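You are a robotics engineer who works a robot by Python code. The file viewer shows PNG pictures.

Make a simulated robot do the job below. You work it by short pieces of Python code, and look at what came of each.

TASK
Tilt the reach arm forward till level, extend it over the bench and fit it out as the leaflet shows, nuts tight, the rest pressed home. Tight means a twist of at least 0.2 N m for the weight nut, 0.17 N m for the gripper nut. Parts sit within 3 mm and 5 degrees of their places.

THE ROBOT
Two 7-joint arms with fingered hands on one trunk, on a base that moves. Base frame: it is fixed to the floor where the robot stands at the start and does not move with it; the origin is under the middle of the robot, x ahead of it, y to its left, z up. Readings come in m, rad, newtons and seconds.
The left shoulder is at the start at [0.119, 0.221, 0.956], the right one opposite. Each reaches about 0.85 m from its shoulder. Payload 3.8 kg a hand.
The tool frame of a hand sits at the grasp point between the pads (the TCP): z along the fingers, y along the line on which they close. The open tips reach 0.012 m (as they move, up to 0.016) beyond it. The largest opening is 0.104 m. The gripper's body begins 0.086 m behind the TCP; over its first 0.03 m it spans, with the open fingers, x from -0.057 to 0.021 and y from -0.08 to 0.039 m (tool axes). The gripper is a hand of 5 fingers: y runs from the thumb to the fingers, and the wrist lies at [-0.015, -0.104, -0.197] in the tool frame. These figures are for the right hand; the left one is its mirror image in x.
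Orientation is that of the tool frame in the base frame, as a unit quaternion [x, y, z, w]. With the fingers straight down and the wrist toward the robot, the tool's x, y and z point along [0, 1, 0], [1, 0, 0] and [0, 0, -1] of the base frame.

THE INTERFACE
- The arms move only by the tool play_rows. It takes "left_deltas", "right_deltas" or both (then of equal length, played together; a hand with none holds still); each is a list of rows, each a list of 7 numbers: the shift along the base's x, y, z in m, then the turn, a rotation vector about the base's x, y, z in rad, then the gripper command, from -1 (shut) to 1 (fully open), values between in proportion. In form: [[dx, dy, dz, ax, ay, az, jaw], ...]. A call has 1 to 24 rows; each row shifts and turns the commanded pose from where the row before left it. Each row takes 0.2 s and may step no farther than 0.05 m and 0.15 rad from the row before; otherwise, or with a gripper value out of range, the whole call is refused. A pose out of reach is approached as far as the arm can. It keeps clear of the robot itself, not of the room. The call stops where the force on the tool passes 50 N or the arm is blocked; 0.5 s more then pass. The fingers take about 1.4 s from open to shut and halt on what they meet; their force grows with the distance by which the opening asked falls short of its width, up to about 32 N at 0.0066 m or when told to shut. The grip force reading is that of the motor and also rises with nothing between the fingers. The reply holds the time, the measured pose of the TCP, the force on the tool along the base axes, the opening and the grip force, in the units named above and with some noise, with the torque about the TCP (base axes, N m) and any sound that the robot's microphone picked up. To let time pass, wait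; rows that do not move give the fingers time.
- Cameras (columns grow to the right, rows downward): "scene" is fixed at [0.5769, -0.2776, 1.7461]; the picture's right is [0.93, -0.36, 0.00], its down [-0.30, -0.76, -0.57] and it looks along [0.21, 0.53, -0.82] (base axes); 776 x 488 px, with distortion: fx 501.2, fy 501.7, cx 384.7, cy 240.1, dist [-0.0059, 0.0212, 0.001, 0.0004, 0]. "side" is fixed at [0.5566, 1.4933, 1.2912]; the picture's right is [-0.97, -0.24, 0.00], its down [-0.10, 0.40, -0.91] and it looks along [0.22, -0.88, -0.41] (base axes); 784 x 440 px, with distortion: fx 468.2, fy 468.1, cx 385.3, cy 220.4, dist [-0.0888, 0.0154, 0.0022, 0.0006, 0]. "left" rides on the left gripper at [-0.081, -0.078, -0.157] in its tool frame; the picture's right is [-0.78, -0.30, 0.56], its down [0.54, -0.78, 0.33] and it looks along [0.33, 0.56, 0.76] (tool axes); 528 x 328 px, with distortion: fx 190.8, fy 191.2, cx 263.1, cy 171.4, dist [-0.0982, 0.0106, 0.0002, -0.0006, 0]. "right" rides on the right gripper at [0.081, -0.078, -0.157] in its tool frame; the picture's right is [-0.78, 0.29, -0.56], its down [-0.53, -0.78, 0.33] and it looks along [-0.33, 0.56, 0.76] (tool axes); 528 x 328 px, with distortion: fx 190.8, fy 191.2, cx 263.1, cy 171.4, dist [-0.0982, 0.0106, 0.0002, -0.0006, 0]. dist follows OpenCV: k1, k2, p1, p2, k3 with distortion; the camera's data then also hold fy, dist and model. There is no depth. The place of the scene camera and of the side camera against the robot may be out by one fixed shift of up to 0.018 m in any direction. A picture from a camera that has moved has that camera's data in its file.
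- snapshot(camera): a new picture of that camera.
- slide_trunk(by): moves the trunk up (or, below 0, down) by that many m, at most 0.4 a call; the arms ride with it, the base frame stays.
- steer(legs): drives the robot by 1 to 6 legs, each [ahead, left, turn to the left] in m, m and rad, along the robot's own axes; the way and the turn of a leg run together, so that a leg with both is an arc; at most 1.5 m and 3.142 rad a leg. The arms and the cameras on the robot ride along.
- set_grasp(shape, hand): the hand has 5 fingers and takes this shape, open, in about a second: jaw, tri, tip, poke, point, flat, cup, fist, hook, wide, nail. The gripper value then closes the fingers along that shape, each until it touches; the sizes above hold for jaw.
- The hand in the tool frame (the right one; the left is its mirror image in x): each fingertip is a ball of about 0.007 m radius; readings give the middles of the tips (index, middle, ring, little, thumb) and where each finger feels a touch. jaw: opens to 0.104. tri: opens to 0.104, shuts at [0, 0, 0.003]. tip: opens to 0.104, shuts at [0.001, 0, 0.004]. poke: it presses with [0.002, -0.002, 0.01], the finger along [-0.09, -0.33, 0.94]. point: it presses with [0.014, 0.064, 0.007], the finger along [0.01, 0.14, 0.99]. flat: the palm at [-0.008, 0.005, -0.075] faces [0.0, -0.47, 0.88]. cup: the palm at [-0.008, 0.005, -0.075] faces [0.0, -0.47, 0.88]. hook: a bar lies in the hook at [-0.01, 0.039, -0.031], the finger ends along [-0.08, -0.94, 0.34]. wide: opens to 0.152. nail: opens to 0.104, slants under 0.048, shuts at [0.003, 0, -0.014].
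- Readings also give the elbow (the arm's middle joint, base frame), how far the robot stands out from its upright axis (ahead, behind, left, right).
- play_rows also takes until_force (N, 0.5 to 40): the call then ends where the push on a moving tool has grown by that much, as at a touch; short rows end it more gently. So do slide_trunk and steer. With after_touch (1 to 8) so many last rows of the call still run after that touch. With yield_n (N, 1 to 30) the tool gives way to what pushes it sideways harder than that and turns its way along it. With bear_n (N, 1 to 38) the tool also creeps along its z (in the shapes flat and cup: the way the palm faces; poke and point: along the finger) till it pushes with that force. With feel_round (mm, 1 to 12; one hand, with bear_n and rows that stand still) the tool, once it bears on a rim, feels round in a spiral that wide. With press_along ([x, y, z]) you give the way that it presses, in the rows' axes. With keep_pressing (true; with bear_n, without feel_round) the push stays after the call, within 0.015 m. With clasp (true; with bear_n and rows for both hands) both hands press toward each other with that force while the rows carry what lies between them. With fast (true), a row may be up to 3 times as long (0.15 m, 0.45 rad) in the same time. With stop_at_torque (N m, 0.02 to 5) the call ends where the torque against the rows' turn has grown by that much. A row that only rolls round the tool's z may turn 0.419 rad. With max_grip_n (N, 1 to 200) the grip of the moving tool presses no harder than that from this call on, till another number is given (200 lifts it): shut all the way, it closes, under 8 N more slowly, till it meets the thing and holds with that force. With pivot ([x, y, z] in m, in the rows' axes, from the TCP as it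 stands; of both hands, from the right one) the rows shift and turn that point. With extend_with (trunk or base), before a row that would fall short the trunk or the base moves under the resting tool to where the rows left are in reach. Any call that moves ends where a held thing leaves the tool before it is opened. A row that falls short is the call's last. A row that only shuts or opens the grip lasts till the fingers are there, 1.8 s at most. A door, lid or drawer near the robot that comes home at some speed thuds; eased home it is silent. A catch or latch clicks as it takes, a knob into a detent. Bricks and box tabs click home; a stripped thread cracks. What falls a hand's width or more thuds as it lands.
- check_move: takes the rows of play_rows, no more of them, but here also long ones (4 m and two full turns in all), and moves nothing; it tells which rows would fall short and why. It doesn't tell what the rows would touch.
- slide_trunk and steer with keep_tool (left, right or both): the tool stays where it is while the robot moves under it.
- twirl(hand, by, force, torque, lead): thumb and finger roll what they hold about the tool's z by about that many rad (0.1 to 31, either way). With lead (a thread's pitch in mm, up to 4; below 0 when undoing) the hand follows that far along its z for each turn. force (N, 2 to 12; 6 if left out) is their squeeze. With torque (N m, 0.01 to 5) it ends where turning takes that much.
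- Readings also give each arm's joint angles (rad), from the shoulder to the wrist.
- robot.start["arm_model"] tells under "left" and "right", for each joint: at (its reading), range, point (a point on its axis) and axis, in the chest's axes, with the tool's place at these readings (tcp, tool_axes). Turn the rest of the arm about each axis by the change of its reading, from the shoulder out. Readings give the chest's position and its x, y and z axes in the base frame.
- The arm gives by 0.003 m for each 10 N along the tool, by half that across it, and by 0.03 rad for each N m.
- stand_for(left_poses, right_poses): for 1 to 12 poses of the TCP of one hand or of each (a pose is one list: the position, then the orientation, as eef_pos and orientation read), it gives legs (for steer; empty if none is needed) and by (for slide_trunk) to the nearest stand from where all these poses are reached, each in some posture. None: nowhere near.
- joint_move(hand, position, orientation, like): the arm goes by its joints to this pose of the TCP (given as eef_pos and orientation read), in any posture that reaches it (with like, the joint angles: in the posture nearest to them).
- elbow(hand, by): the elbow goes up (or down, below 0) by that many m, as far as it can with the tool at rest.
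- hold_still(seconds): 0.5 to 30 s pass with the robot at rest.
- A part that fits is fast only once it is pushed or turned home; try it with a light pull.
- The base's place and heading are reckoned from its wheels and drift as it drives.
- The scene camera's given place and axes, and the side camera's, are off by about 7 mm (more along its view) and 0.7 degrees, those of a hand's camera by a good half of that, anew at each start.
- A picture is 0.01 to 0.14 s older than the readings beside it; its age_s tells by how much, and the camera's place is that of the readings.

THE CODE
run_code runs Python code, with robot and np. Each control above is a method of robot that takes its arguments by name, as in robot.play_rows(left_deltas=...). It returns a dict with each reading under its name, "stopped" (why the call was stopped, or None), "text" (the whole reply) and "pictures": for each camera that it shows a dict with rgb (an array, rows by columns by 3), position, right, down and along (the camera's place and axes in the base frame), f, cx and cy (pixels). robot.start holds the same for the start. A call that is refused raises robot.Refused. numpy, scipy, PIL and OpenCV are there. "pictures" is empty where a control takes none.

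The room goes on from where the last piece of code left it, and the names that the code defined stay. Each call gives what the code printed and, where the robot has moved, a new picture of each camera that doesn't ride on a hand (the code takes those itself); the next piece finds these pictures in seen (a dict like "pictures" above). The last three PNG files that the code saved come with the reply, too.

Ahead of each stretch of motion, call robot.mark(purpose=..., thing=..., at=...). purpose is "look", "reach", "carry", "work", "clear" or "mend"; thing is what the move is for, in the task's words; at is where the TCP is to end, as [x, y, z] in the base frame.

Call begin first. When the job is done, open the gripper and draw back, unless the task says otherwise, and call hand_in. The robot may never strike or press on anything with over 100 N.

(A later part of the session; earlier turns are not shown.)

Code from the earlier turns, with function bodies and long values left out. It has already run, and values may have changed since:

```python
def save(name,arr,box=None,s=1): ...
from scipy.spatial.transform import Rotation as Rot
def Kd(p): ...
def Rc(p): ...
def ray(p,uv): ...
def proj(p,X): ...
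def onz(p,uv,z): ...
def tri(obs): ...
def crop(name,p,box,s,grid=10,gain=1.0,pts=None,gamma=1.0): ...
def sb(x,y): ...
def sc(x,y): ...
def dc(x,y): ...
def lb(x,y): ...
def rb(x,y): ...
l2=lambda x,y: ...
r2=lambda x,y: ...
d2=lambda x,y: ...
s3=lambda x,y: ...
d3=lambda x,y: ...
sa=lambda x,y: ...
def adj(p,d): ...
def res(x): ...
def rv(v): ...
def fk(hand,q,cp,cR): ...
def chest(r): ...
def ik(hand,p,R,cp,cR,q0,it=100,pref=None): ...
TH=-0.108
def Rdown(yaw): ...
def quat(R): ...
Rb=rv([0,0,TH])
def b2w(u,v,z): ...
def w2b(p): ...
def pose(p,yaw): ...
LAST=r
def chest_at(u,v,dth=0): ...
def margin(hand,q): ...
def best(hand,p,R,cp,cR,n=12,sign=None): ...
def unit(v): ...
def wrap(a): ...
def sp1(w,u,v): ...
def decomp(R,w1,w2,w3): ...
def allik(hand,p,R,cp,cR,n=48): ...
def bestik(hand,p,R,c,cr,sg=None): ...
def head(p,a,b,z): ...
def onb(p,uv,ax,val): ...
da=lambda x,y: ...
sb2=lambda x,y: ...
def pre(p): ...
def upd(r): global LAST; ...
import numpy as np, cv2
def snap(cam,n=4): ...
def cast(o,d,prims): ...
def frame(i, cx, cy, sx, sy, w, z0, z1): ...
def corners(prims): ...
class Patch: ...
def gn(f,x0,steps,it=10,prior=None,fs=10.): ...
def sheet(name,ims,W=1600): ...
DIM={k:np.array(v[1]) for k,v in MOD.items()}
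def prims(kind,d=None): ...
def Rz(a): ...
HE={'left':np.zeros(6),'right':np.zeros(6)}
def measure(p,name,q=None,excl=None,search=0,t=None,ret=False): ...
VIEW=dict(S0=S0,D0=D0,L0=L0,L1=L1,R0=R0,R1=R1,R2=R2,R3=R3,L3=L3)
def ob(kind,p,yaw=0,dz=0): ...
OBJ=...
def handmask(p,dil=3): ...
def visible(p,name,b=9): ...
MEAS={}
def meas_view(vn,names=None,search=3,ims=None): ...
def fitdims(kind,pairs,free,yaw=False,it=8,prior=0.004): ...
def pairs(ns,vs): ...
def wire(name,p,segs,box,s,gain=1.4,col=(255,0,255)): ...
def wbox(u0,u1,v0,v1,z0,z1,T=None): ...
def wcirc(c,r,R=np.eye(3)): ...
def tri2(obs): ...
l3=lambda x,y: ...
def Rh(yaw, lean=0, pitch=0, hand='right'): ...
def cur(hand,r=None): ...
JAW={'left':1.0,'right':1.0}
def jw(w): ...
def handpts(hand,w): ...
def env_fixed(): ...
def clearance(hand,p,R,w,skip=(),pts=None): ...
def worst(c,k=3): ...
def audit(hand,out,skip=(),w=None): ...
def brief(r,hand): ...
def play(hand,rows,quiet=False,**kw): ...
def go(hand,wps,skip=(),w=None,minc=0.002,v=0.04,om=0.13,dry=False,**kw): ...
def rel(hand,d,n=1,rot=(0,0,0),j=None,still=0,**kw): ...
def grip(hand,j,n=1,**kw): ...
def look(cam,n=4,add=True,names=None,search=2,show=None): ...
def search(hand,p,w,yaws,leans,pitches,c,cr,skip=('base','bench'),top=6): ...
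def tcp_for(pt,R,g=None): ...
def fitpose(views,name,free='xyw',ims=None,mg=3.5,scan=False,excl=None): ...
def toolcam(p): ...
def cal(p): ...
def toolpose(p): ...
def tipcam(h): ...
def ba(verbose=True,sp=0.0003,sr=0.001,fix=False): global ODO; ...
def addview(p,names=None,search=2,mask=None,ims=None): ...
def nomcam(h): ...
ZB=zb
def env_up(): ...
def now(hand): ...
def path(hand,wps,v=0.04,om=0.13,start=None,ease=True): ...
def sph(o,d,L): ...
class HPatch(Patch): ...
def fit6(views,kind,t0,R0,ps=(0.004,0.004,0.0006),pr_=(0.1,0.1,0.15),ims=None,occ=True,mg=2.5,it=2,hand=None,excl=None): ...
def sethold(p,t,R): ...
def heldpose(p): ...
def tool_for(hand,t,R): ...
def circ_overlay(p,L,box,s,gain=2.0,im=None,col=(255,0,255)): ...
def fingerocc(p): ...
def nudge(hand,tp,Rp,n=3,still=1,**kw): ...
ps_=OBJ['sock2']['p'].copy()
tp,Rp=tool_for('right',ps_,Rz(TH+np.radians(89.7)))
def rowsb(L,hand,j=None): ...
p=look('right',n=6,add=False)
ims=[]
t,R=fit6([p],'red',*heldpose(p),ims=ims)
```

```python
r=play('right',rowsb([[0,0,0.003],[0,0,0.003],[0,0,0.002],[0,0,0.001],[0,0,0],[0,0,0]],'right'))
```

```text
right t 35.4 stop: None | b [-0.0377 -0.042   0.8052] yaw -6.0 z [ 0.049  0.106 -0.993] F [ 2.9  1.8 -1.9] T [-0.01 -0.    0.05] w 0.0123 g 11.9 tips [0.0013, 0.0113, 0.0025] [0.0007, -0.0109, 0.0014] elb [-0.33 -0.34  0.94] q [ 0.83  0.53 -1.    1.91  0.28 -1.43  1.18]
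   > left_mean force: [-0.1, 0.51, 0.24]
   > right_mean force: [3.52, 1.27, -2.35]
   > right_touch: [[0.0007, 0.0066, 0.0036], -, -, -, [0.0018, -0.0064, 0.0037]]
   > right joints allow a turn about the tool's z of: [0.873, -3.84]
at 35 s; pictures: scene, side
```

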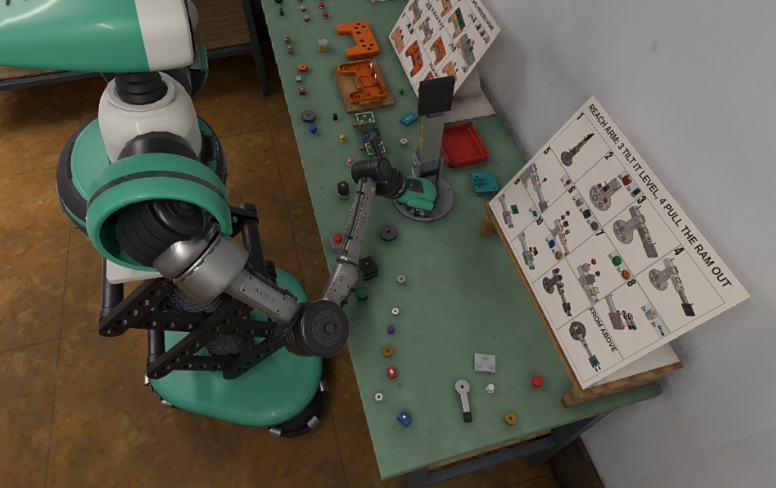

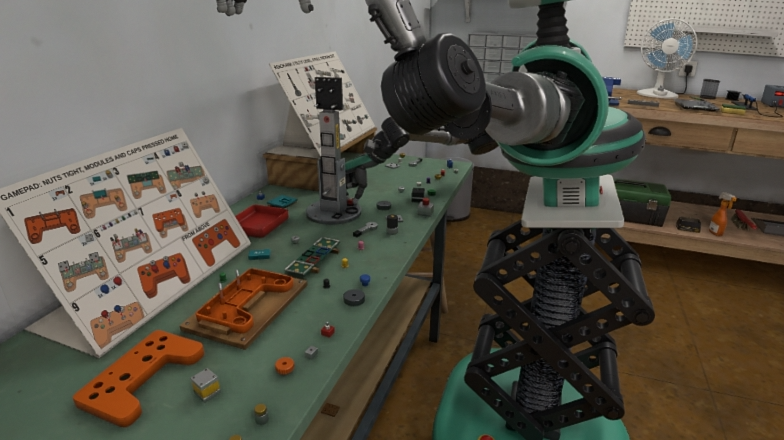

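```python
_brief=brief
def brief(r,hand):
    p,R=cur(hand,r); y=R[:,1]@Rb; mf=r.get(hand+'_mean force')
    print(hand,'t',r['time_s'],'STOP '+r['stopped'][:90] if r['stopped'] else '','| b',w2b(p),'yaw %.1f'%np.degrees(np.arctan2(y[1],y[0])),'z',np.round(R[:,2]@Rb,3),'F',np.round(np.array(r[hand+'_wrist_force'])@Rb,1),'' if mf is None else 'Fm %s'%np.round(np.array(mf)@Rb,1),'T',np.round(np.array(r[hand+'_ft_torque'])@Rb,2),'w',r[hand+'_gripper_width'],'g',r[hand+'_finger_force'],'tips',np.round(np.array(r[hand+'_fingertips'])[[0,4]]*1e3,1).tolist(),'elb',np.round(w2b(r[hand+'_elbow']),2),'q',np.round(r[hand+'_joint angles'],2))
    known=('time_s','trunk travel','robot x','stands out','chest ','stopped in row')+tuple(h+k for h in('left','right') for k in('_eef_pos','_orientation','_wrist_force:','_ft_torque','_gripper_width','_finger_force','_shape','_fingertips','_joint angles','_elbow','_mean force',' joints allow'))
    for l in r['text'].split('\n'):
        if not l.startswith(known): print('   >',l)
def handpts(hand,w):
    a=w/2+0.007; P=[]
    def chain(L,n=4):
        for A,B in zip(L[:-1],L[1:]):
            for t in np.linspace(0,1,n): P.append(np.array(A)*(1-t)+np.array(B)*t)
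    chain([(0,a,0.0035,0.0075),(0.002,0.015+0.72*a,-0.012,0.0085),(0.005,0.031+0.33*a,-0.033,0.0095),(0.009,0.028,-0.07,0.013)])
    chain([(0,-a,0.003,0.0075),(0.0,-0.0115-0.8*a,-0.017,0.009),(0.002,-0.028-0.4*a,-0.05,0.013),(0.005,-0.033,-0.09,0.019)])
    for x,dz in((-0.012,0),(-0.028,-0.003),(-0.043,-0.009)):
        chain([(x+0.004,-0.005,-0.046+dz*1.3,0.007),(x+0.002,0.003,-0.033+dz,0.008),(x,0.022,-0.036+dz,0.009),(x,0.028,-0.07,0.013)],3)
    for x in(0.004,-0.018,-0.04): chain([(x,0.022,-0.075,0.017),(x*0.9,-0.03,-0.11,0.019)])
    chain([(-0.015,-0.052,-0.135,0.04),(-0.015,-0.104,-0.197,0.055)]); chain([(0.02,-0.08,-0.175,0.012),(0.078,-0.087,-0.18,0.014)]); P.append(np.array([0.089,-0.087,-0.172,0.024]))
    P+=[np.array([x,-a-0.002,0.0103,0.0005]) for x in(-0.005,0.005)]
    P=np.array(P)
    if hand=='left': P[:,0]*=-1
    return P
def go(hand,wps,skip=(),w=None,minc=0.002,v=0.04,om=0.13,dry=False,still=1,**kw):
    rows,out=path(hand,wps,v,om); c=audit(hand,out,skip,w); rows+=[[0.]*6+rows[-1][6:]]*still
    chk=rows
    if len(rows)>24:
        k=int(np.ceil(len(rows)/24)); chk=[]
        for i in range(0,len(rows),k):
            g=np.array(rows[i:i+k]); Rr=Rot.identity()
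            for x in g: Rr=Rot.from_rotvec(x[3:6])*Rr
            chk.append([float(x) for x in np.r_[g[:,:3].sum(0),Rr.as_rotvec(),g[-1,6]]])
    ck=robot.check_move(**{hand+'_deltas':chk})
    if dry or 'fall' in ck['text'] or 'short' in ck['text']: print('check:',ck['text'])
    if dry: return rows
    assert c>minc,'clearance'
    assert not any(k in ck['text'] for k in BAD),'reach'
    return play(hand,rows,**kw)
BAD=['fall short','falls short']
OBJ['sw2']=dict(kind='red',p=OBJ['sock2']['p']+[0,0,0.008],yaw=TH+np.pi/2)
OBJ['sock2']['gone']=True
robot.mark(purpose="clear",thing="first red switch",at=(cur('right')[0]+[0,0,0.03]).tolist())
r=grip('right',jw(0.027))
R=Rh(98.5,-38); pg=OBJ['red1']['p'].copy(); pg[2]=ZB+0.0105
t0,R0_=now('right')
print(worst(clearance('right',tcp_for(pg,R),R,0.032),4))
ps1=OBJ['sock1']['p']+Rb@[-0.002,0,0.0055]
print(worst(clearance('right',tcp_for(ps1,Rh(90,-38)),Rh(90,-38),0.020),6))
WP=[(t0+Rb@[-0.003,-0.005,0.035],None,None,0.025),(b2w(-0.10,-0.16,0.90),Rh(25,0),jw(0.034)),(tcp_for(pg+[0,0,0.07],R),R,jw(0.034)),(tcp_for(pg+[0,0,0.028],R),R,None,0.025)]
rows=go('right',WP,skip=('sw2',),dry=True)
```

```text
right t 36.9  | b [-0.038 -0.043  0.807] yaw -6.1 z [ 0.049  0.106 -0.993] F [-0.3 -0.5 -0.3] Fm [ 0.9  0.9 -0.5] T [ 0.   -0.01  0.01] w 0.0281 g 0.1 tips [[0.0, 21.2, 3.5], [-0.2, -21.6, 3.4]] elb [-0.33 -0.34  0.94] q [ 0.83  0.53 -1.    1.91  0.28 -1.44  1.18]
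[('bench', 1.6), ('red1', 4.0), ('brass1', 4.4), ('spacer2', 18.9)]
[('base', 0.4), ('tower', 2.1), ('bench', 12.6), ('boom', 13.8), ('post', 19.2), ('sw2', 44.4)]
rows 20 clear [('base', 11.0), ('tower', 15.6), ('boom', 16.6), ('red1', 17.8)] ik [0.59, 0.38, 0.24, 0.17, 0.22, 0.39, 0.55, 0.57]
check: every row is in reach
right fingertips at the last pose, as now bent (base frame): [[0.722, 0.053, 0.819], [0.696, 0.027, 0.867], [0.705, 0.025, 0.883], [0.711, 0.023, 0.895], [0.723, 0.011, 0.819]]
at 37 s; pictures: scene, side
```

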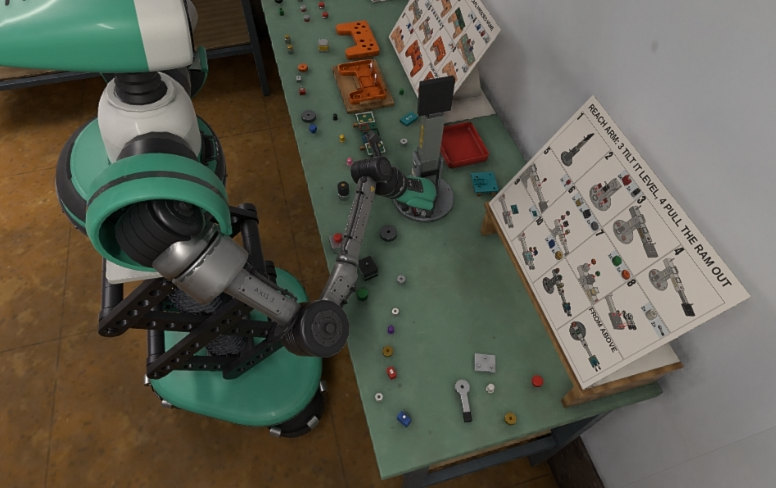

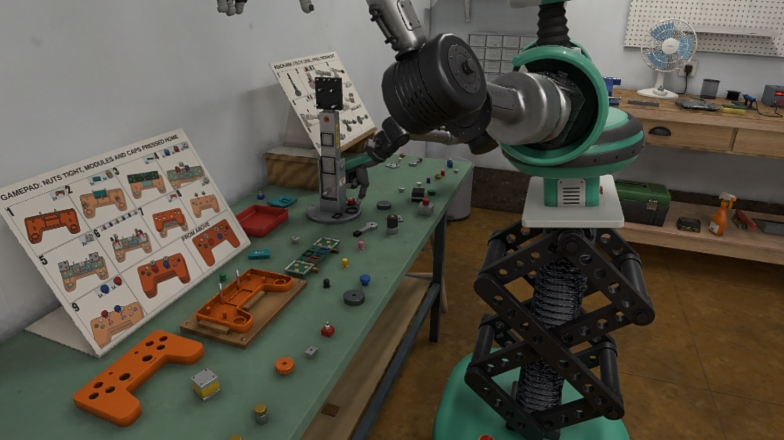

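```python
robot.mark(purpose="reach",thing="second red switch",at=tcp_for(pg,R).tolist())
r=go('right',WP,skip=('sw2',),still=2)
p=look('right',n=6,add=False); ims=[]
def tipmask(p):
    # the hand as it stands in this picture
    h=p['cam']; t,R=toolpose(p); q=cal(p); m=np.zeros((328,528),np.uint8)
    for x in handpts(h,p['read'][h+'_gripper_width'])[:-11]:
        c=t+R@x[:3]; d=(c-q['position'])@q['along']
        if d>0.03: cv2.circle(m,tuple(np.round(proj(q,c)).astype(int).tolist()),int(q['f']*x[3]/d+3),1,-1)
    hm=handmask(p); s=slice(0,300) if h=='right' else slice(228,528); hm[:,s]=False
    return (m>0)|hm
addview(p,None,3,mask=tipmask(p),ims=ims); ba(sp=0.0005,sr=0.0007)
fitpose([p],'red1',ims=ims); sheet('b.png',ims); save('a.png',np.clip(p['rgb']*1.3,0,255),None,3)
print(w2b(OBJ['red1']['p']))
```

```text
rows 20 clear [('base', 11.0), ('tower', 15.6), ('boom', 16.6), ('red1', 17.8)] ik [0.59, 0.38, 0.24, 0.17, 0.22, 0.39, 0.55, 0.57]
right t 41.6  | b [-0.2063 -0.3992  0.8206] yaw 98.3 z [ 0.605  0.088 -0.791] F [-0.3  0.3  0.1] Fm [-0.  -0.3  0.1] T [-0.04  0.02 -0.01] w 0.0348 g 0.1 tips [[-0.6, 24.0, 4.5], [-0.4, -25.4, 3.1]] elb [-0.58 -0.5   1.15] q [ 1.42  1.94 -1.8   1.96  2.57 -0.83 -2.6 ]
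HE L [ 1.4  0.6  0.5 -8.4  5.2 -6.2 -0.7 -2.4 -2. ] [1.5 1.4 1.7] R [-0.9 -2.1 -7.1 -7.1 -6.9 -1.6 -0.1 -2.5 -3.2] [0.4 0.4 0.7] extra [-0.8  0.5  0.4 -0.7 -1.3  1.2 -0.5  1.5]
R23 4 med 0.09 dp [-0.2  0.6 -0.4  0.2  0.1  0.3] []
R24 14 med 1.02 dp [-0.1  0.3 -0.4 -0.2  0.   0.2] [('weight1', 5.6), ('weight2', 1.6), ('orange', 3.3), ('sock1', 2.5), ('greynut2', 4.5), ('pink', 1.6), ('yellow', 3.6)]
red1 [-0.2027 -0.3997  0.7938] yaw 98.8 rms 3.5 sd [ 0.14  0.1  21.66]
[-0.2024 -0.3996  0.7938]
at 42 s; pictures: scene, side, b.png, a.png
```

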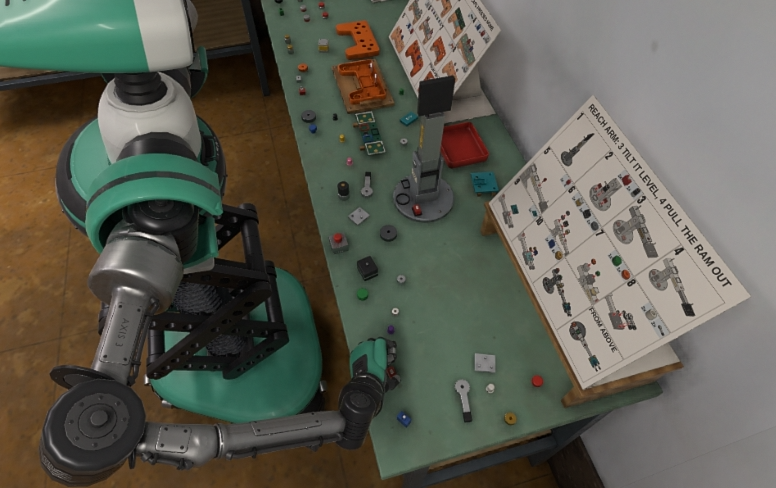

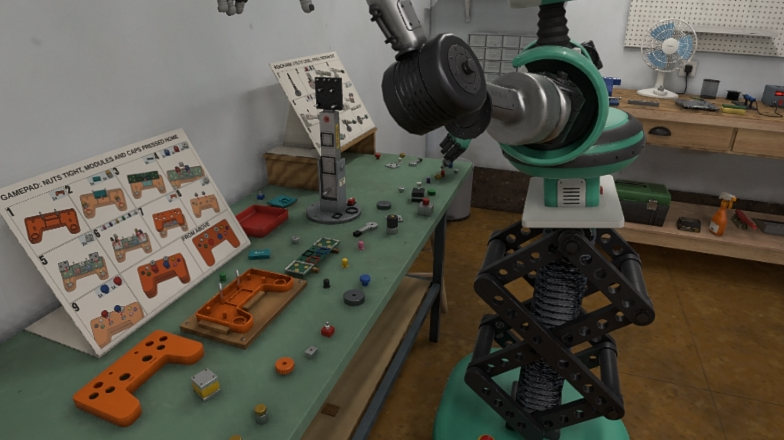

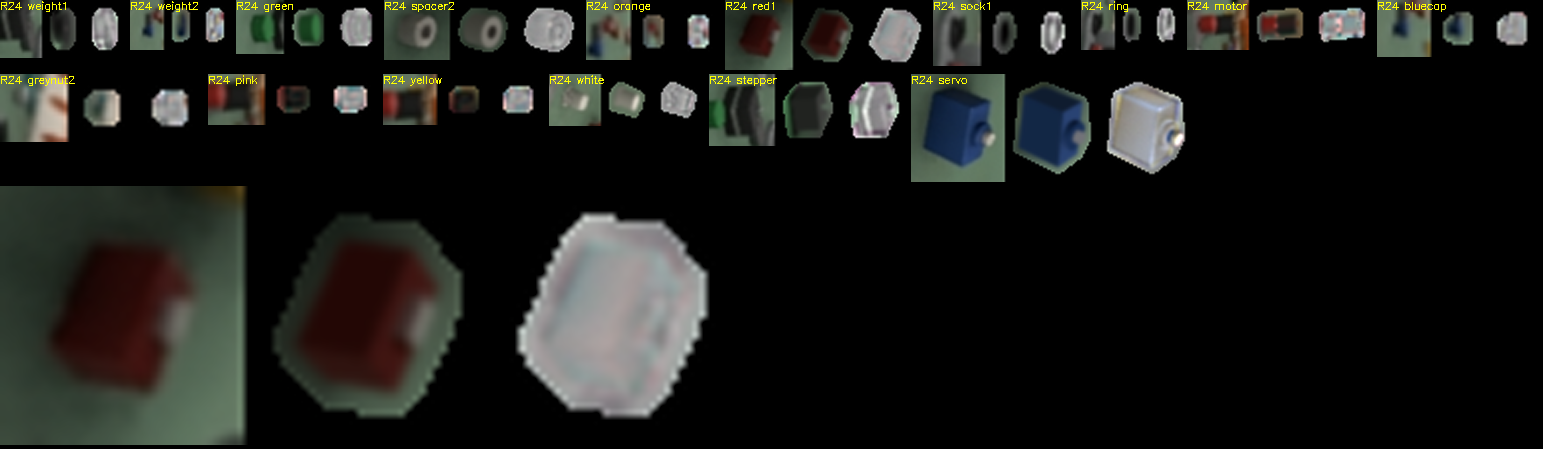

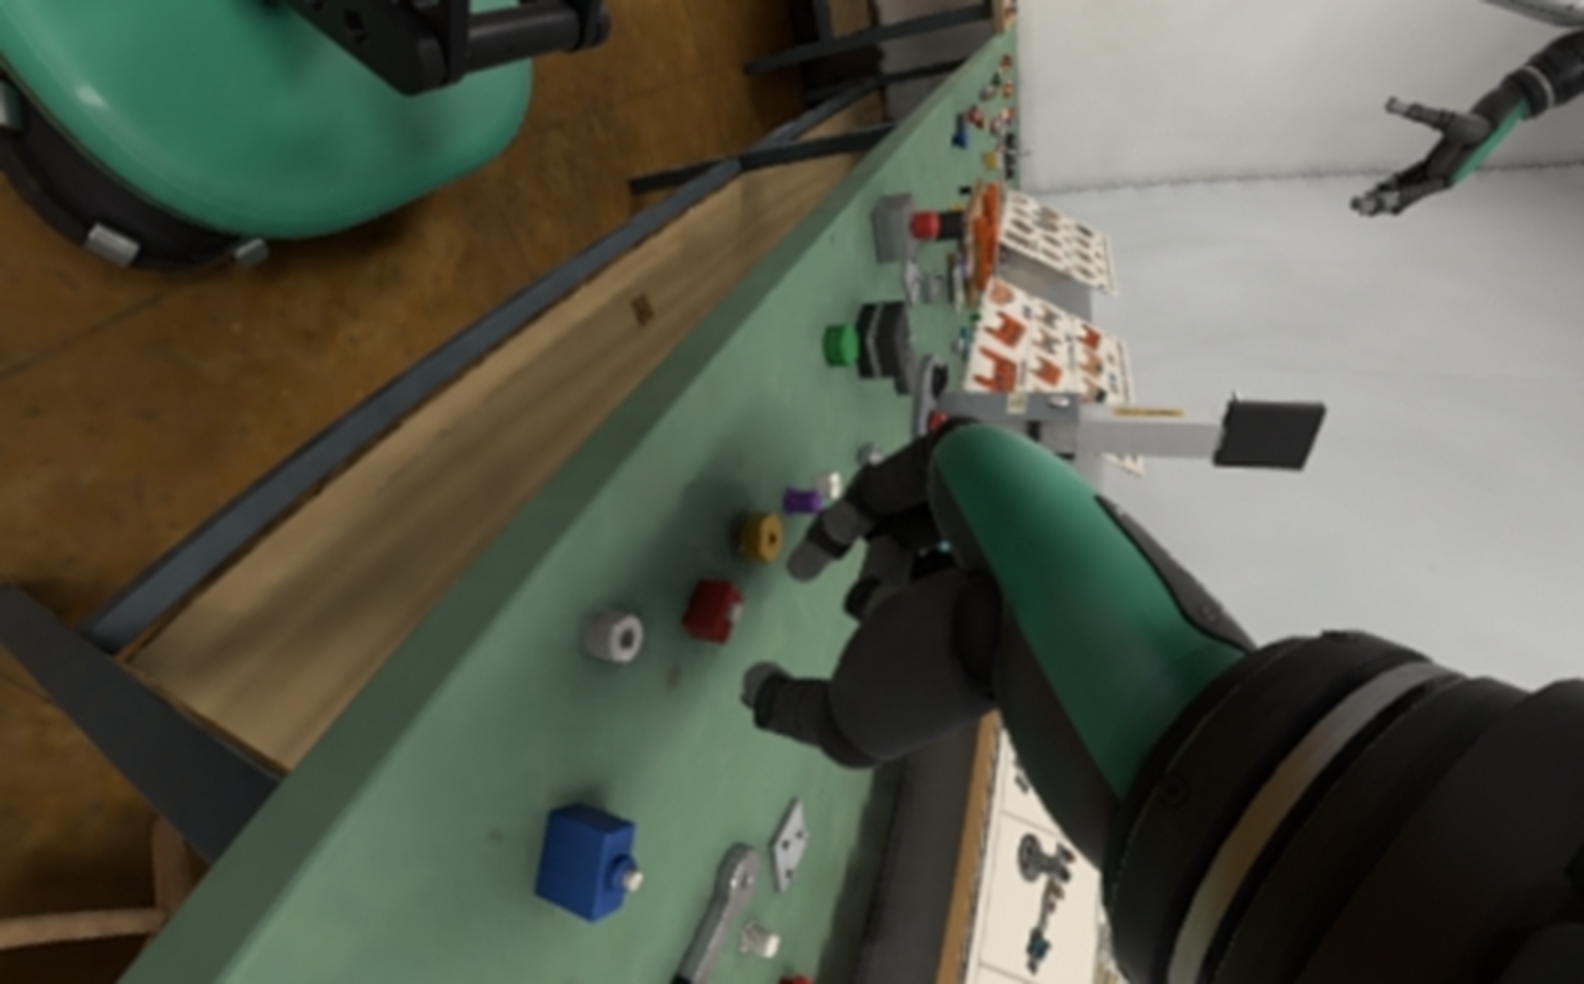

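```python
def prune(th=1.0):
    bad=[k for k,m in MEAS.items() if np.linalg.norm(proj(cal(VIEW[k[0]]),OBJ[k[1]]['p'])-m[0])>th]
    for k in bad: MEAS.pop(k)
    return bad
for n in('weight1','weight2','orange','sock1','ring','motor','bluecap','greynut2','pink','yellow','stepper'): MEAS.pop(('R24',n),None)
R24=p; meas_view('R24',['brass1'],1)
print(prune()); ba(sp=0.0005,sr=0.0007)
_vis=visible
def visible(p,name,b=9):
    return _vis(p,name,b) and (p['cam'] not in HE or p.get('old') or np.linalg.norm(OBJ[name]['p']-p['position'])<0.5)
def reg(p,names=None,search=2,ims=None,v=True):
    addview(p,names,search,mask=tipmask(p),ims=ims); ba(False,sp=0.0005,sr=0.0007); b=prune()
    if b: ba(False,sp=0.0005,sr=0.0007)
    e=[(k[1],np.round(np.linalg.norm(proj(cal(p),OBJ[k[1]]['p'])-m[0]),2).item()) for k,m in MEAS.items() if k[0]==p['name']]
    if v: print(p['name'],'dp',np.round(p.get('dp',np.zeros(1))*1e3,1),e,'dropped',b)
OBJ['red1']['yaw']=TH+np.radians(98.8)
R=Rh(98.8,-38); pg=OBJ['red1']['p'].copy(); pg[2]=ZB+0.0108; pg+=Rb@[-0.001,0,0]; g=np.array([-0.0003,-0.0005,0.0036])
tp=tcp_for(pg,R,g); t0,_=toolpose(p)
r=go('right',[(tp+[0,0,0.008],R,None,0.012),(tp,R,None,0.006)],skip=('red1',),minc=0.001,still=2)
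p=look('right',n=6,add=False); ims=[]; reg(p,['spacer2','servo','green','white'])
t,_=toolpose(p); pp,yy=fitpose([p],'red1',ims=ims); print('tips-part',Rb.T@(t+R@g-pp))
ims.append(crop(None,p,(225,170,295,245),10,gain=2.5)); sheet('a.png',ims)
```

```text
[('L0', 'greynut2'), ('L1', 'greynut2'), ('R24', 'servo')]
HE L [ 0.8  0.5  0.6 -7.9  6.3 -6.2 -0.2 -2.6 -2.6] [1.5 1.4 1.7] R [-1.1 -2.3 -7.1 -7.1 -6.5 -1.5 -0.2 -3.  -3.8] [0.5 0.5 0.7] extra [-0.7  0.5  0.3 -0.8 -1.3  1.3 -0.4  1.5]
R23 4 med 0.09 dp [-0.2  0.6 -0.4  0.3  0.1  0.3] []
R24 4 med 0.11 dp [-0.1  0.2 -0.4 -0.1 -0.1  0.1] []
rows 5 clear [('bench', 1.8), ('brass1', 4.0), ('spacer2', 17.8), ('servo', 37.1)] ik [0.57, 0.61, 0.61]
right t 43.0  | b [-0.207  -0.3999  0.7937] yaw 98.8 z [ 0.61   0.092 -0.787] F [ 0.2  0.3 -0.5] Fm [ 0.  -0.5 -0.1] T [0.02 0.02 0.  ] w 0.0348 g 0.0 tips [[-0.6, 24.0, 4.5], [-0.4, -25.4, 3.1]] elb [-0.58 -0.5   1.13] q [ 1.56  1.91 -1.97  1.92  2.54 -0.81 -2.64]
R25 dp [-0.8  0.7 -0.2 -0.2  0.2  0.7] [('spacer2', 0.04), ('green', 0.33)] dropped [('R25', 'servo')]
red1 [-0.2016 -0.3993  0.7939] yaw 97.2 rms 3.0 sd [ 0.16  0.11 21.27]
tips-part [ 0.0003 -0.0004 -0.0037]
at 43 s; pictures: scene, side, a.png
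```

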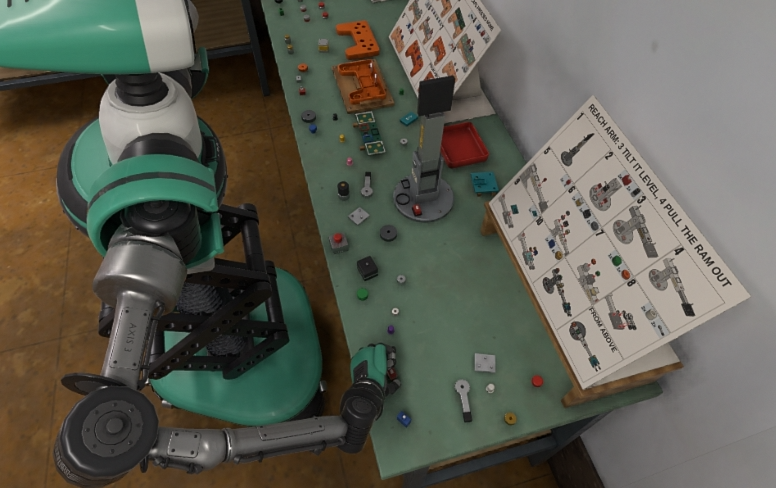

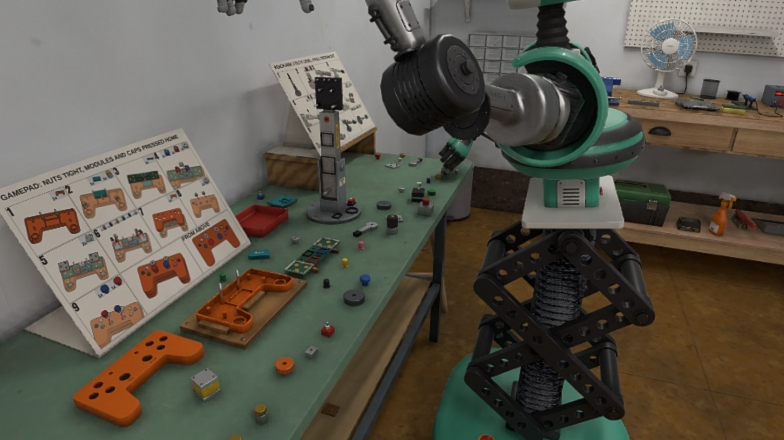

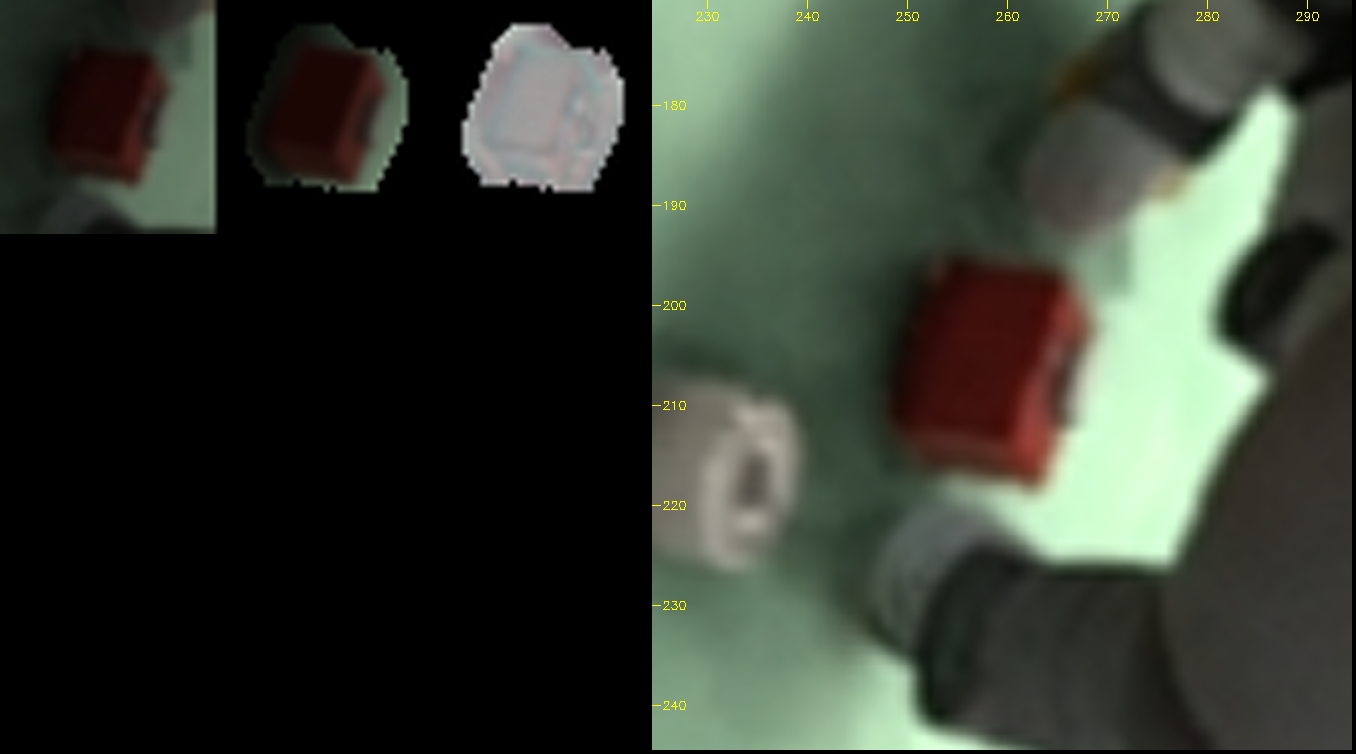

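```python
r=play('right',rowsb([[-0.0003,0.0003,0.0005]],'right')+[[0,0,0,0,0,0,-1]],max_grip_n=12)
p=look('right',n=8,add=False); ims=[]; reg(p,['spacer2','green'])
t,R=fit6([p],'red',OBJ['red1']['p'],Rz(OBJ['red1']['yaw']),ps=(0.001,0.003,0.0005),ims=ims); sethold(p,t,R)
ims.append(crop(None,p,(225,170,295,245),10,gain=2.5)); sheet('a.png',ims)
OBJ['red1']['gone']=True
ps_=OBJ['sock1']['p'].copy(); ps_[2]=0.7967+0.013+0.005
tp,Rp=tool_for('right',ps_,Rz(TH+np.radians(89.7))); print(w2b(tp),Rb.T@Rp)
print(worst(clearance('right',tp-[0,0,0.0105],Rp,0.02),4))
t0,_=toolpose(p)
WP=[(t0+[0,0,0.035],None,None,0.02),(b2w(-0.15,-0.2,0.875),Rp),(b2w(-0.08,0.05,0.85),Rp),(tp+Rb@[-0.012,0.003,0.012],Rp,None,0.025),(tp+Rb@[-0.002,0,0],Rp,None,0.01)]
rows=go('right',WP,w=0.02,dry=True)
```

```text
right t 44.9  | b [-0.2062 -0.3964  0.7946] yaw 98.8 z [ 0.61   0.092 -0.787] F [-0.2 -0.4  0.2]  T [ 0.    0.   -0.05] w 0.0168 g 11.5 tips [[1.4, 13.4, 4.5], [-0.9, -16.0, 1.3]] elb [-0.58 -0.5   1.13] q [ 1.56  1.92 -1.97  1.92  2.54 -0.81 -2.64]
   > right_touch: [[0.001, 0.0089, 0.0038], -, -, -, [0.0, -0.0118, 0.0022]]
R26 dp [ 0.3  0.3 -0.  -0.1 -0.  -0.2] [('spacer2', 0.05), ('green', 0.1)] dropped []
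red at [-0.2026 -0.3995  0.7939] yaw 100.9 tilt(u,v) [1.7 2.1] rms 2.0 sd [0.3  0.26 0.13] [1.  1.3 1.9]
in tool [-0.0016 -0.0004  0.0011]
[-0.0371  0.0465  0.8145] [[-0.7645  0.0396  0.6434]
 [ 0.0476  0.9989 -0.005 ]
 [-0.6429  0.0269 -0.7655]]
[('base', -0.6), ('tower', 1.3), ('bench', 11.6), ('boom', 13.0)]
rows 19 clear [('tower', 2.4), ('bench', 8.4), ('boom', 8.9), ('base', 9.9)] ik [0.59, 0.39, 0.13, 0.1, 0.26, 0.53, 0.63, 0.63]
check: every row is in reach
right fingertips at the last pose, as now bent (base frame): [[0.937, 0.471, 0.813], [0.906, 0.458, 0.861], [0.912, 0.453, 0.877], [0.916, 0.451, 0.889], [0.932, 0.443, 0.814]]
at 45 s; pictures: scene, side, a.png
```

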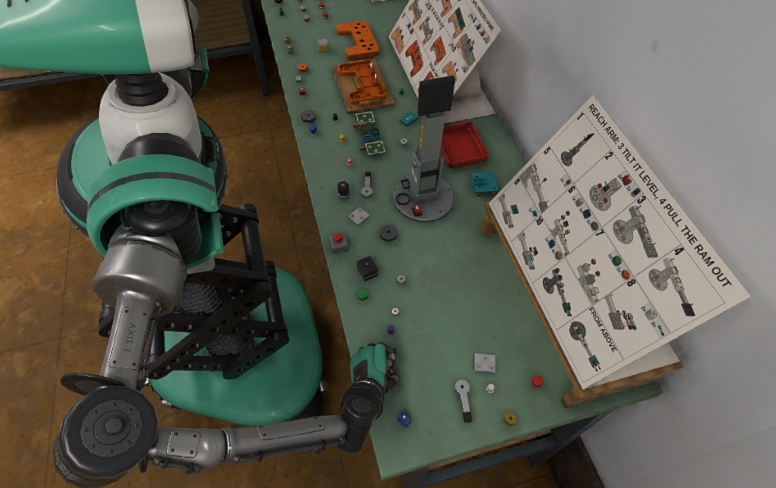

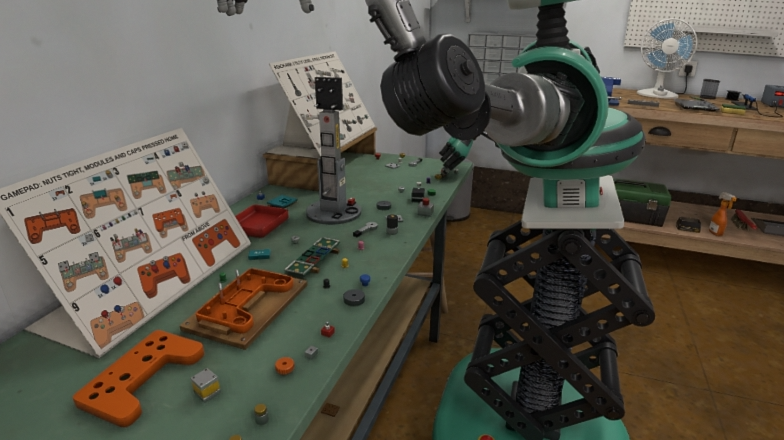

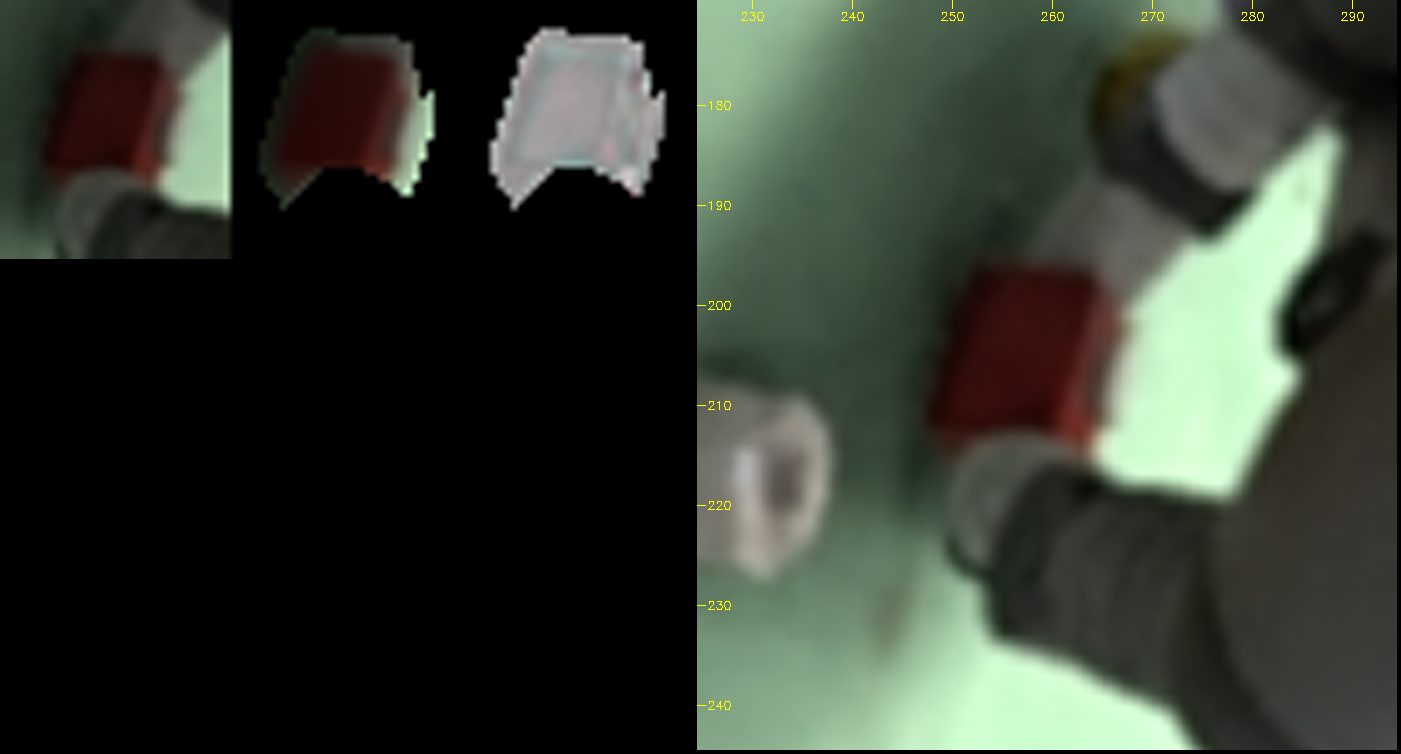

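```python
WP[1]=(b2w(-0.125,-0.22,0.87),Rp)
robot.mark(purpose="carry",thing="second red switch to the left socket on the base",at=(tp-[0,0,0.01]).tolist())
r=go('right',WP,w=0.02,still=2)
p=look('right',n=8,add=False); ims=[]; save('b.png',np.clip(p['rgb']*1.3,0,255),None,3)
reg(p,['ring','weight1','greynut2','pink','yellow','motor'],ims=ims)
t,R=fit6([p],'red',*heldpose(p),ps=(0.001,0.003,0.001),ims=ims); print(w2b(t)-w2b(OBJ['sock1']['p']))
S7=snap('scene',8);D7=snap('side',8);L7=snap('left',8); L7['read']=LAST
ims.append(crop(None,p,(215,170,295,245),8,gain=2.0))
for v in (S7,D7,L7):
    u=proj(cal(v),t); ims.append(crop(None,v,(u[0]-20,u[1]-20,u[0]+20,u[1]+20),12,gain=1.6,pts=[u]))
sheet('a.png',ims)
```

```text
rows 19 clear [('tower', 2.4), ('bench', 8.4), ('boom', 8.9), ('base', 9.9)] ik [0.59, 0.41, 0.22, 0.17, 0.29, 0.53, 0.63, 0.63]
right t 49.3  | b [-0.0408  0.0477  0.8166] yaw 87.8 z [ 0.643 -0.    -0.766] F [-1.3 -0.7 -0.3] Fm [0.3 0.3 0.2] T [-0.01 -0.03  0.01] w 0.0157 g 12.4 tips [[1.4, 13.4, 4.5], [0.7, -15.9, 2.8]] elb [-0.28 -0.36  1.02] q [ 1.23  0.62 -1.51  1.88  0.55 -0.67 -0.19]
   > right_touch: [[0.0011, 0.0089, 0.0049], -, -, -, [0.0014, -0.0113, 0.0029]]
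R27 dp [-0.3  0.  -0.4 -0.2  0.   0.3] [('ring', 0.04), ('pink', 0.12), ('yellow', 0.03), ('motor', 0.04)] dropped [('R27', 'greynut2')]
red at [-0.0395  0.0442  0.8165] yaw 82.6 tilt(u,v) [-1.4  4.5] rms 3.6 sd [0.45 0.28 0.18] [1.  2.  1.7]
[-0.0045 -0.0021  0.02  ]
at 49 s; pictures: scene, side, b.png, a.png
```

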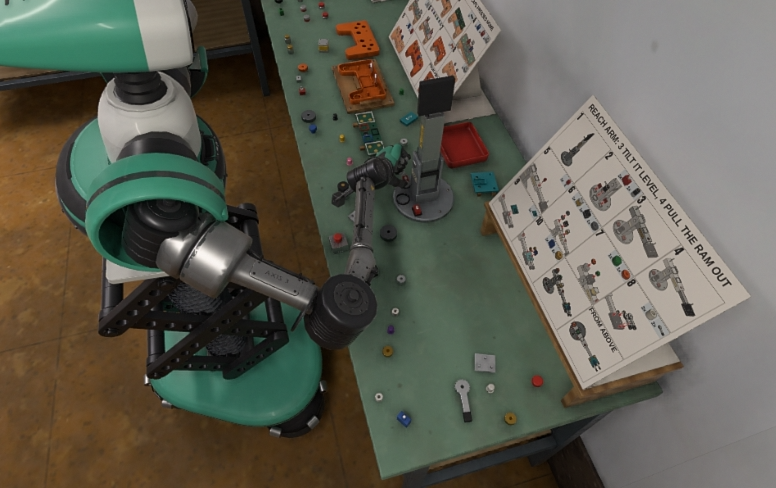

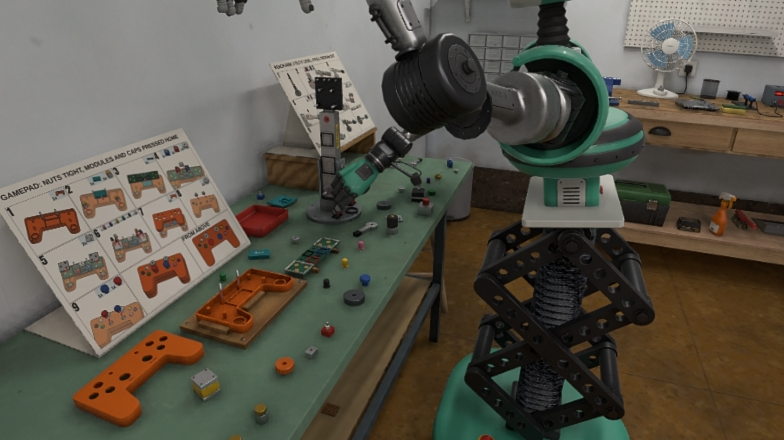

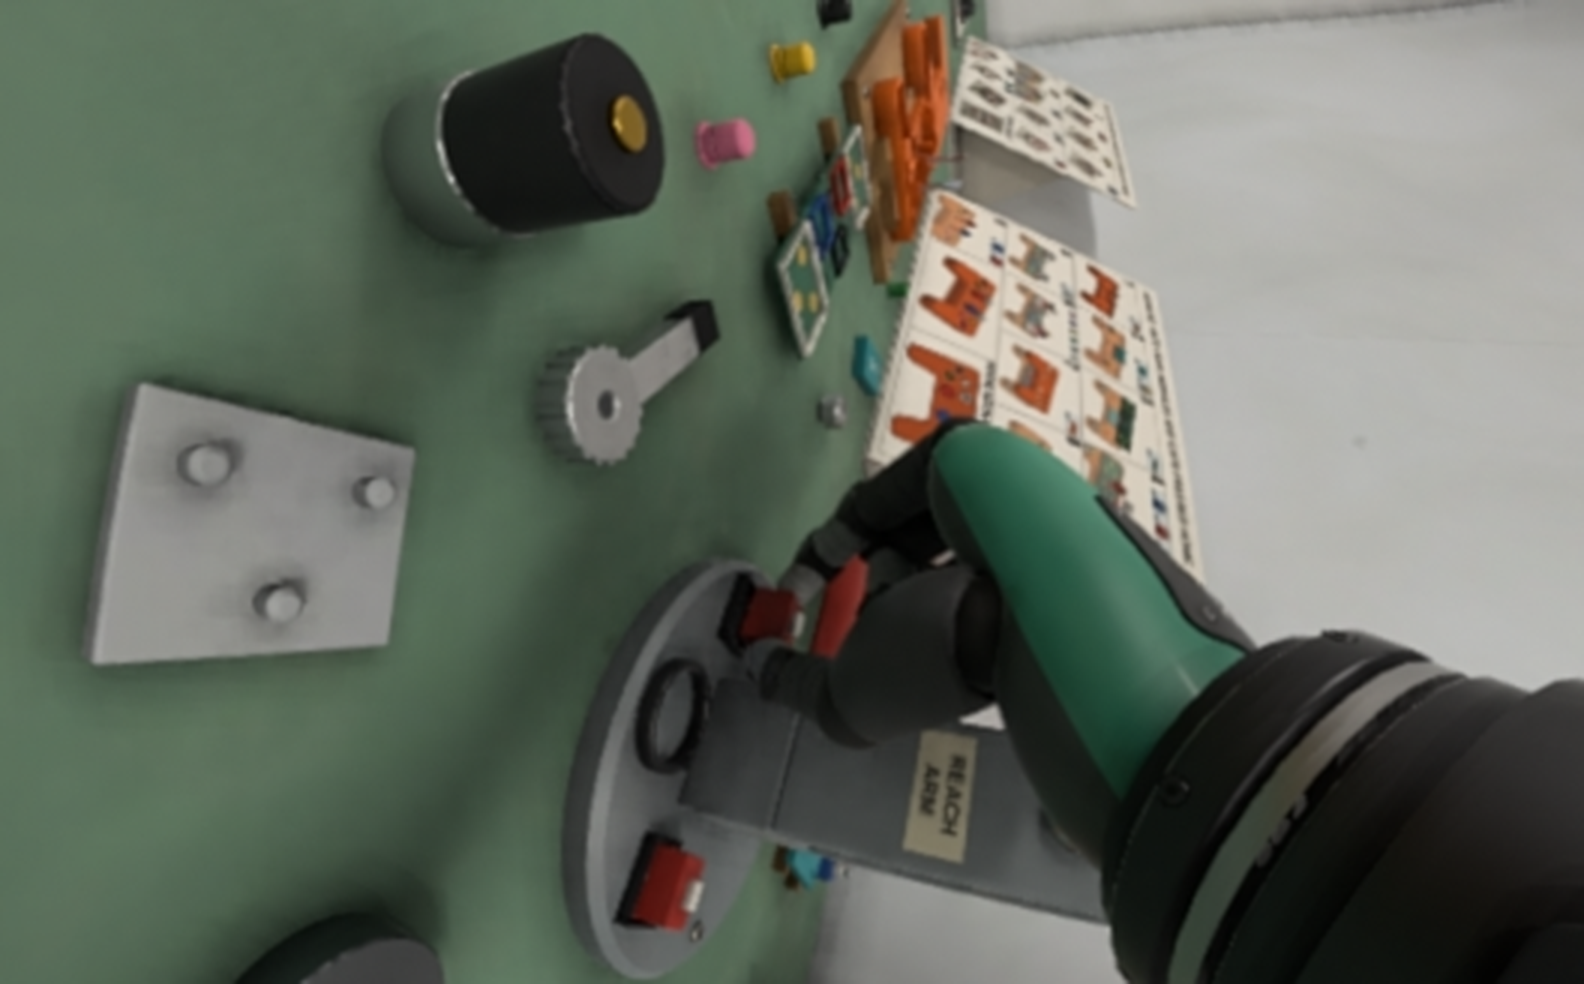

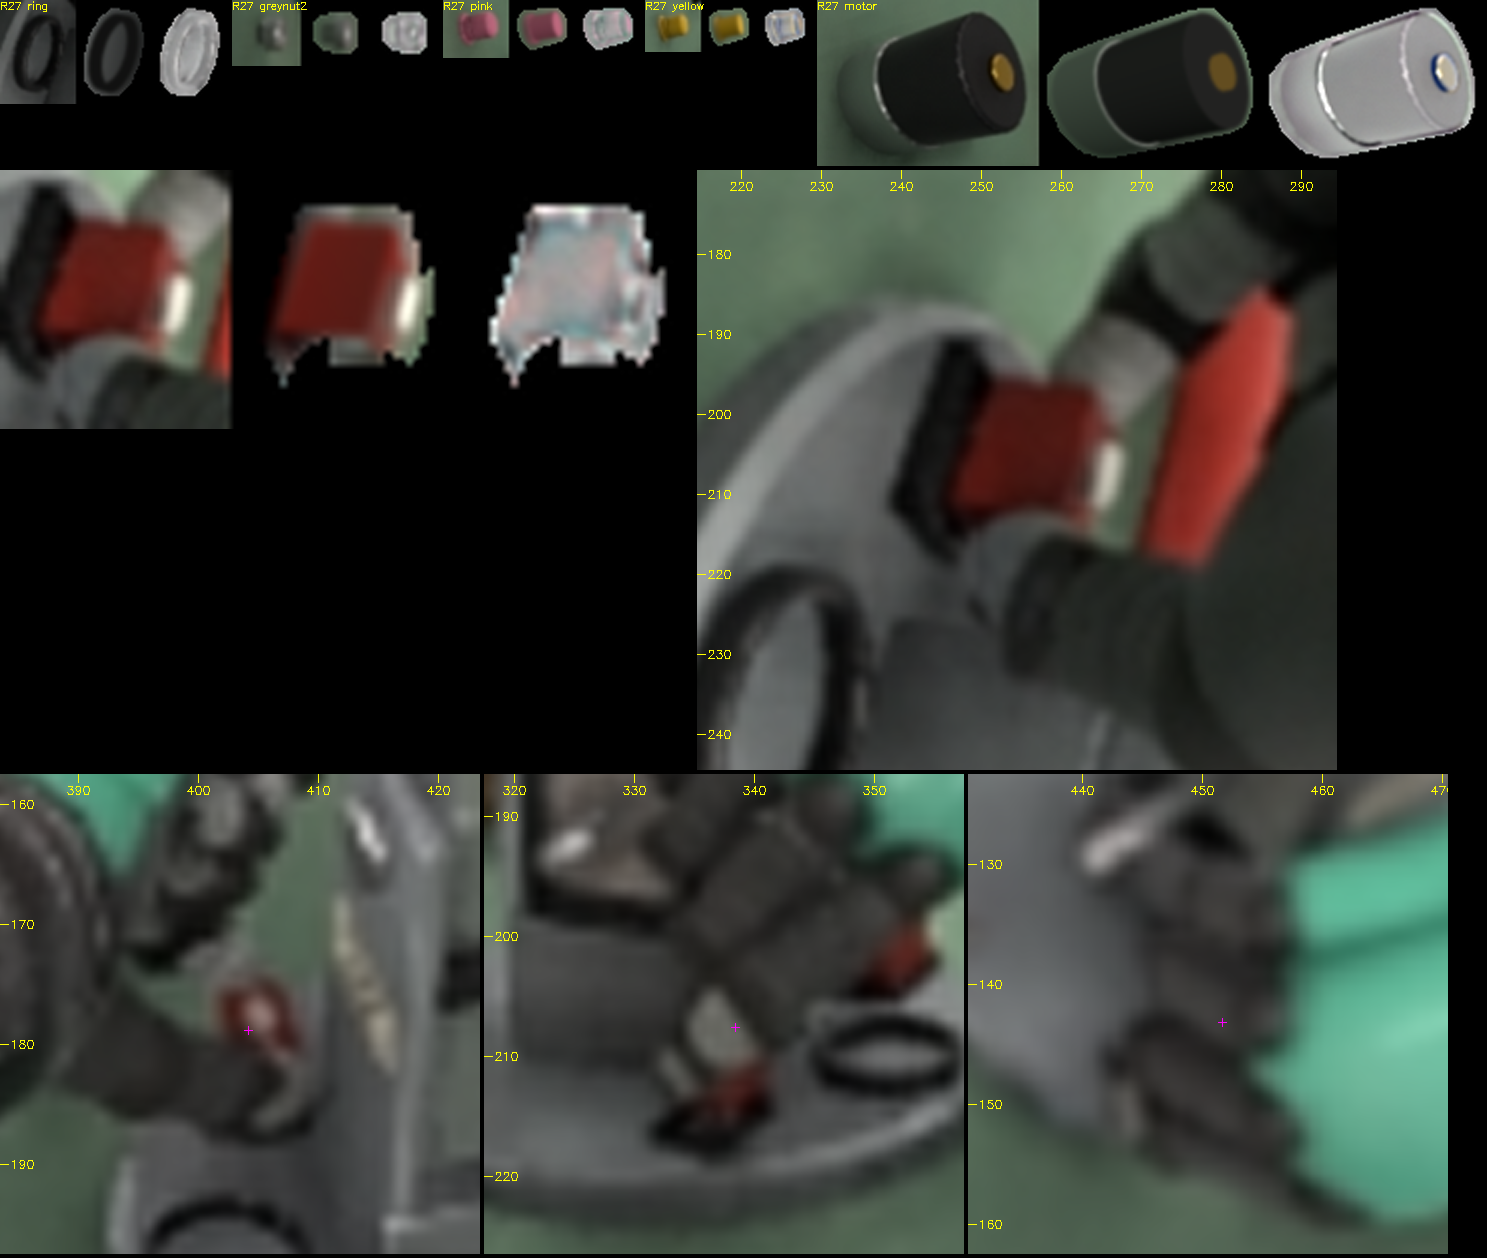

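```python
R27=p
OBJ['red1']['gone']=False; meas_view('R25',['red1'],0); OBJ['red1']['gone']=True
fitdims('red',[('R24','red1'),('R25','red1'),('R11','red1'),('R13','red2'),('R3','red1')],[0,1,2,3,4,5],True)
ims=[]
t0,R0_=heldpose(R27)
for vs in ([R27],[R27,S7]):
    t,R=fit6(vs,'red',t0,R0_,ps=(0.0015,0.002,0.001),pr_=(0.05,0.05,0.06),ims=ims); print(w2b(t)-w2b(OBJ['sock1']['p']))
t,R=fit6([R27,S7],'red',t0,R0_,ps=(0.0015,0.002,0.001),pr_=(0.05,0.05,0.06)); print('prior',w2b(t0)-w2b(OBJ['sock1']['p']))
OBJ['sw2']['noshadow']=True
print(fitpose([R27],'sw2','yzw',ims=ims)[0]-OBJ['sock2']['p'])
def boxT(t,R): return lambda x:t+R@np.array(x)
d=DIM['red']; so=OBJ['sock1']; dS=DIM['sock']
sg=wbox(-d[0]/2,d[0]/2,-d[1]/2,d[1]/2,-d[2],0,boxT(t,R))+wbox(-dS[0]/2-dS[2],dS[0]/2+dS[2],-dS[1]/2-dS[2],dS[1]/2+dS[2],-0.005,0,boxT(so['p'],Rz(so['yaw'])))
ims+=[wire(None,R27,sg,(230,183,275,228),14,2.5),wire(None,S7,sg,(392,165,420,193),18,2),wire(None,D7,sg,(324,198,350,224),16,2)]
sheet('a.png',ims)
```

```text
red [19.6 12.3 14.   7.9  4.6  3.4  0. ] sd [0.1 0.1 0.1 0.1 0.1 0.1] yaw {'red1': (99.6, 0.4), 'red2': (31.8, 0.8)} rms 3.3
red at [-0.0385  0.0444  0.8159] yaw 84.2 tilt(u,v) [0.3 4. ] rms 4.0 sd [0.43 0.19 0.16] [1.1 1.7 1.5]
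[-0.0035 -0.0018  0.0194]
red at [-0.037   0.0452  0.8153] yaw 85.1 tilt(u,v) [0.4 3.3] rms 4.0 sd [0.23 0.2  0.12] [1.  1.6 1.3]
[-0.0019 -0.001   0.0188]
red at [-0.037   0.0452  0.8153] yaw 85.1 tilt(u,v) [0.4 3.3] rms 4.0 sd [0.23 0.2  0.12] [1.  1.6 1.3]
prior [-0.0018 -0.001   0.02  ]
sw2 [-0.0357 -0.0418  0.8063] yaw 95.9 rms 14.7 sd [ 0.18  0.13 48.86]
[-0.0008 -0.0005  0.0101]
at 49 s; pictures: a.png
```

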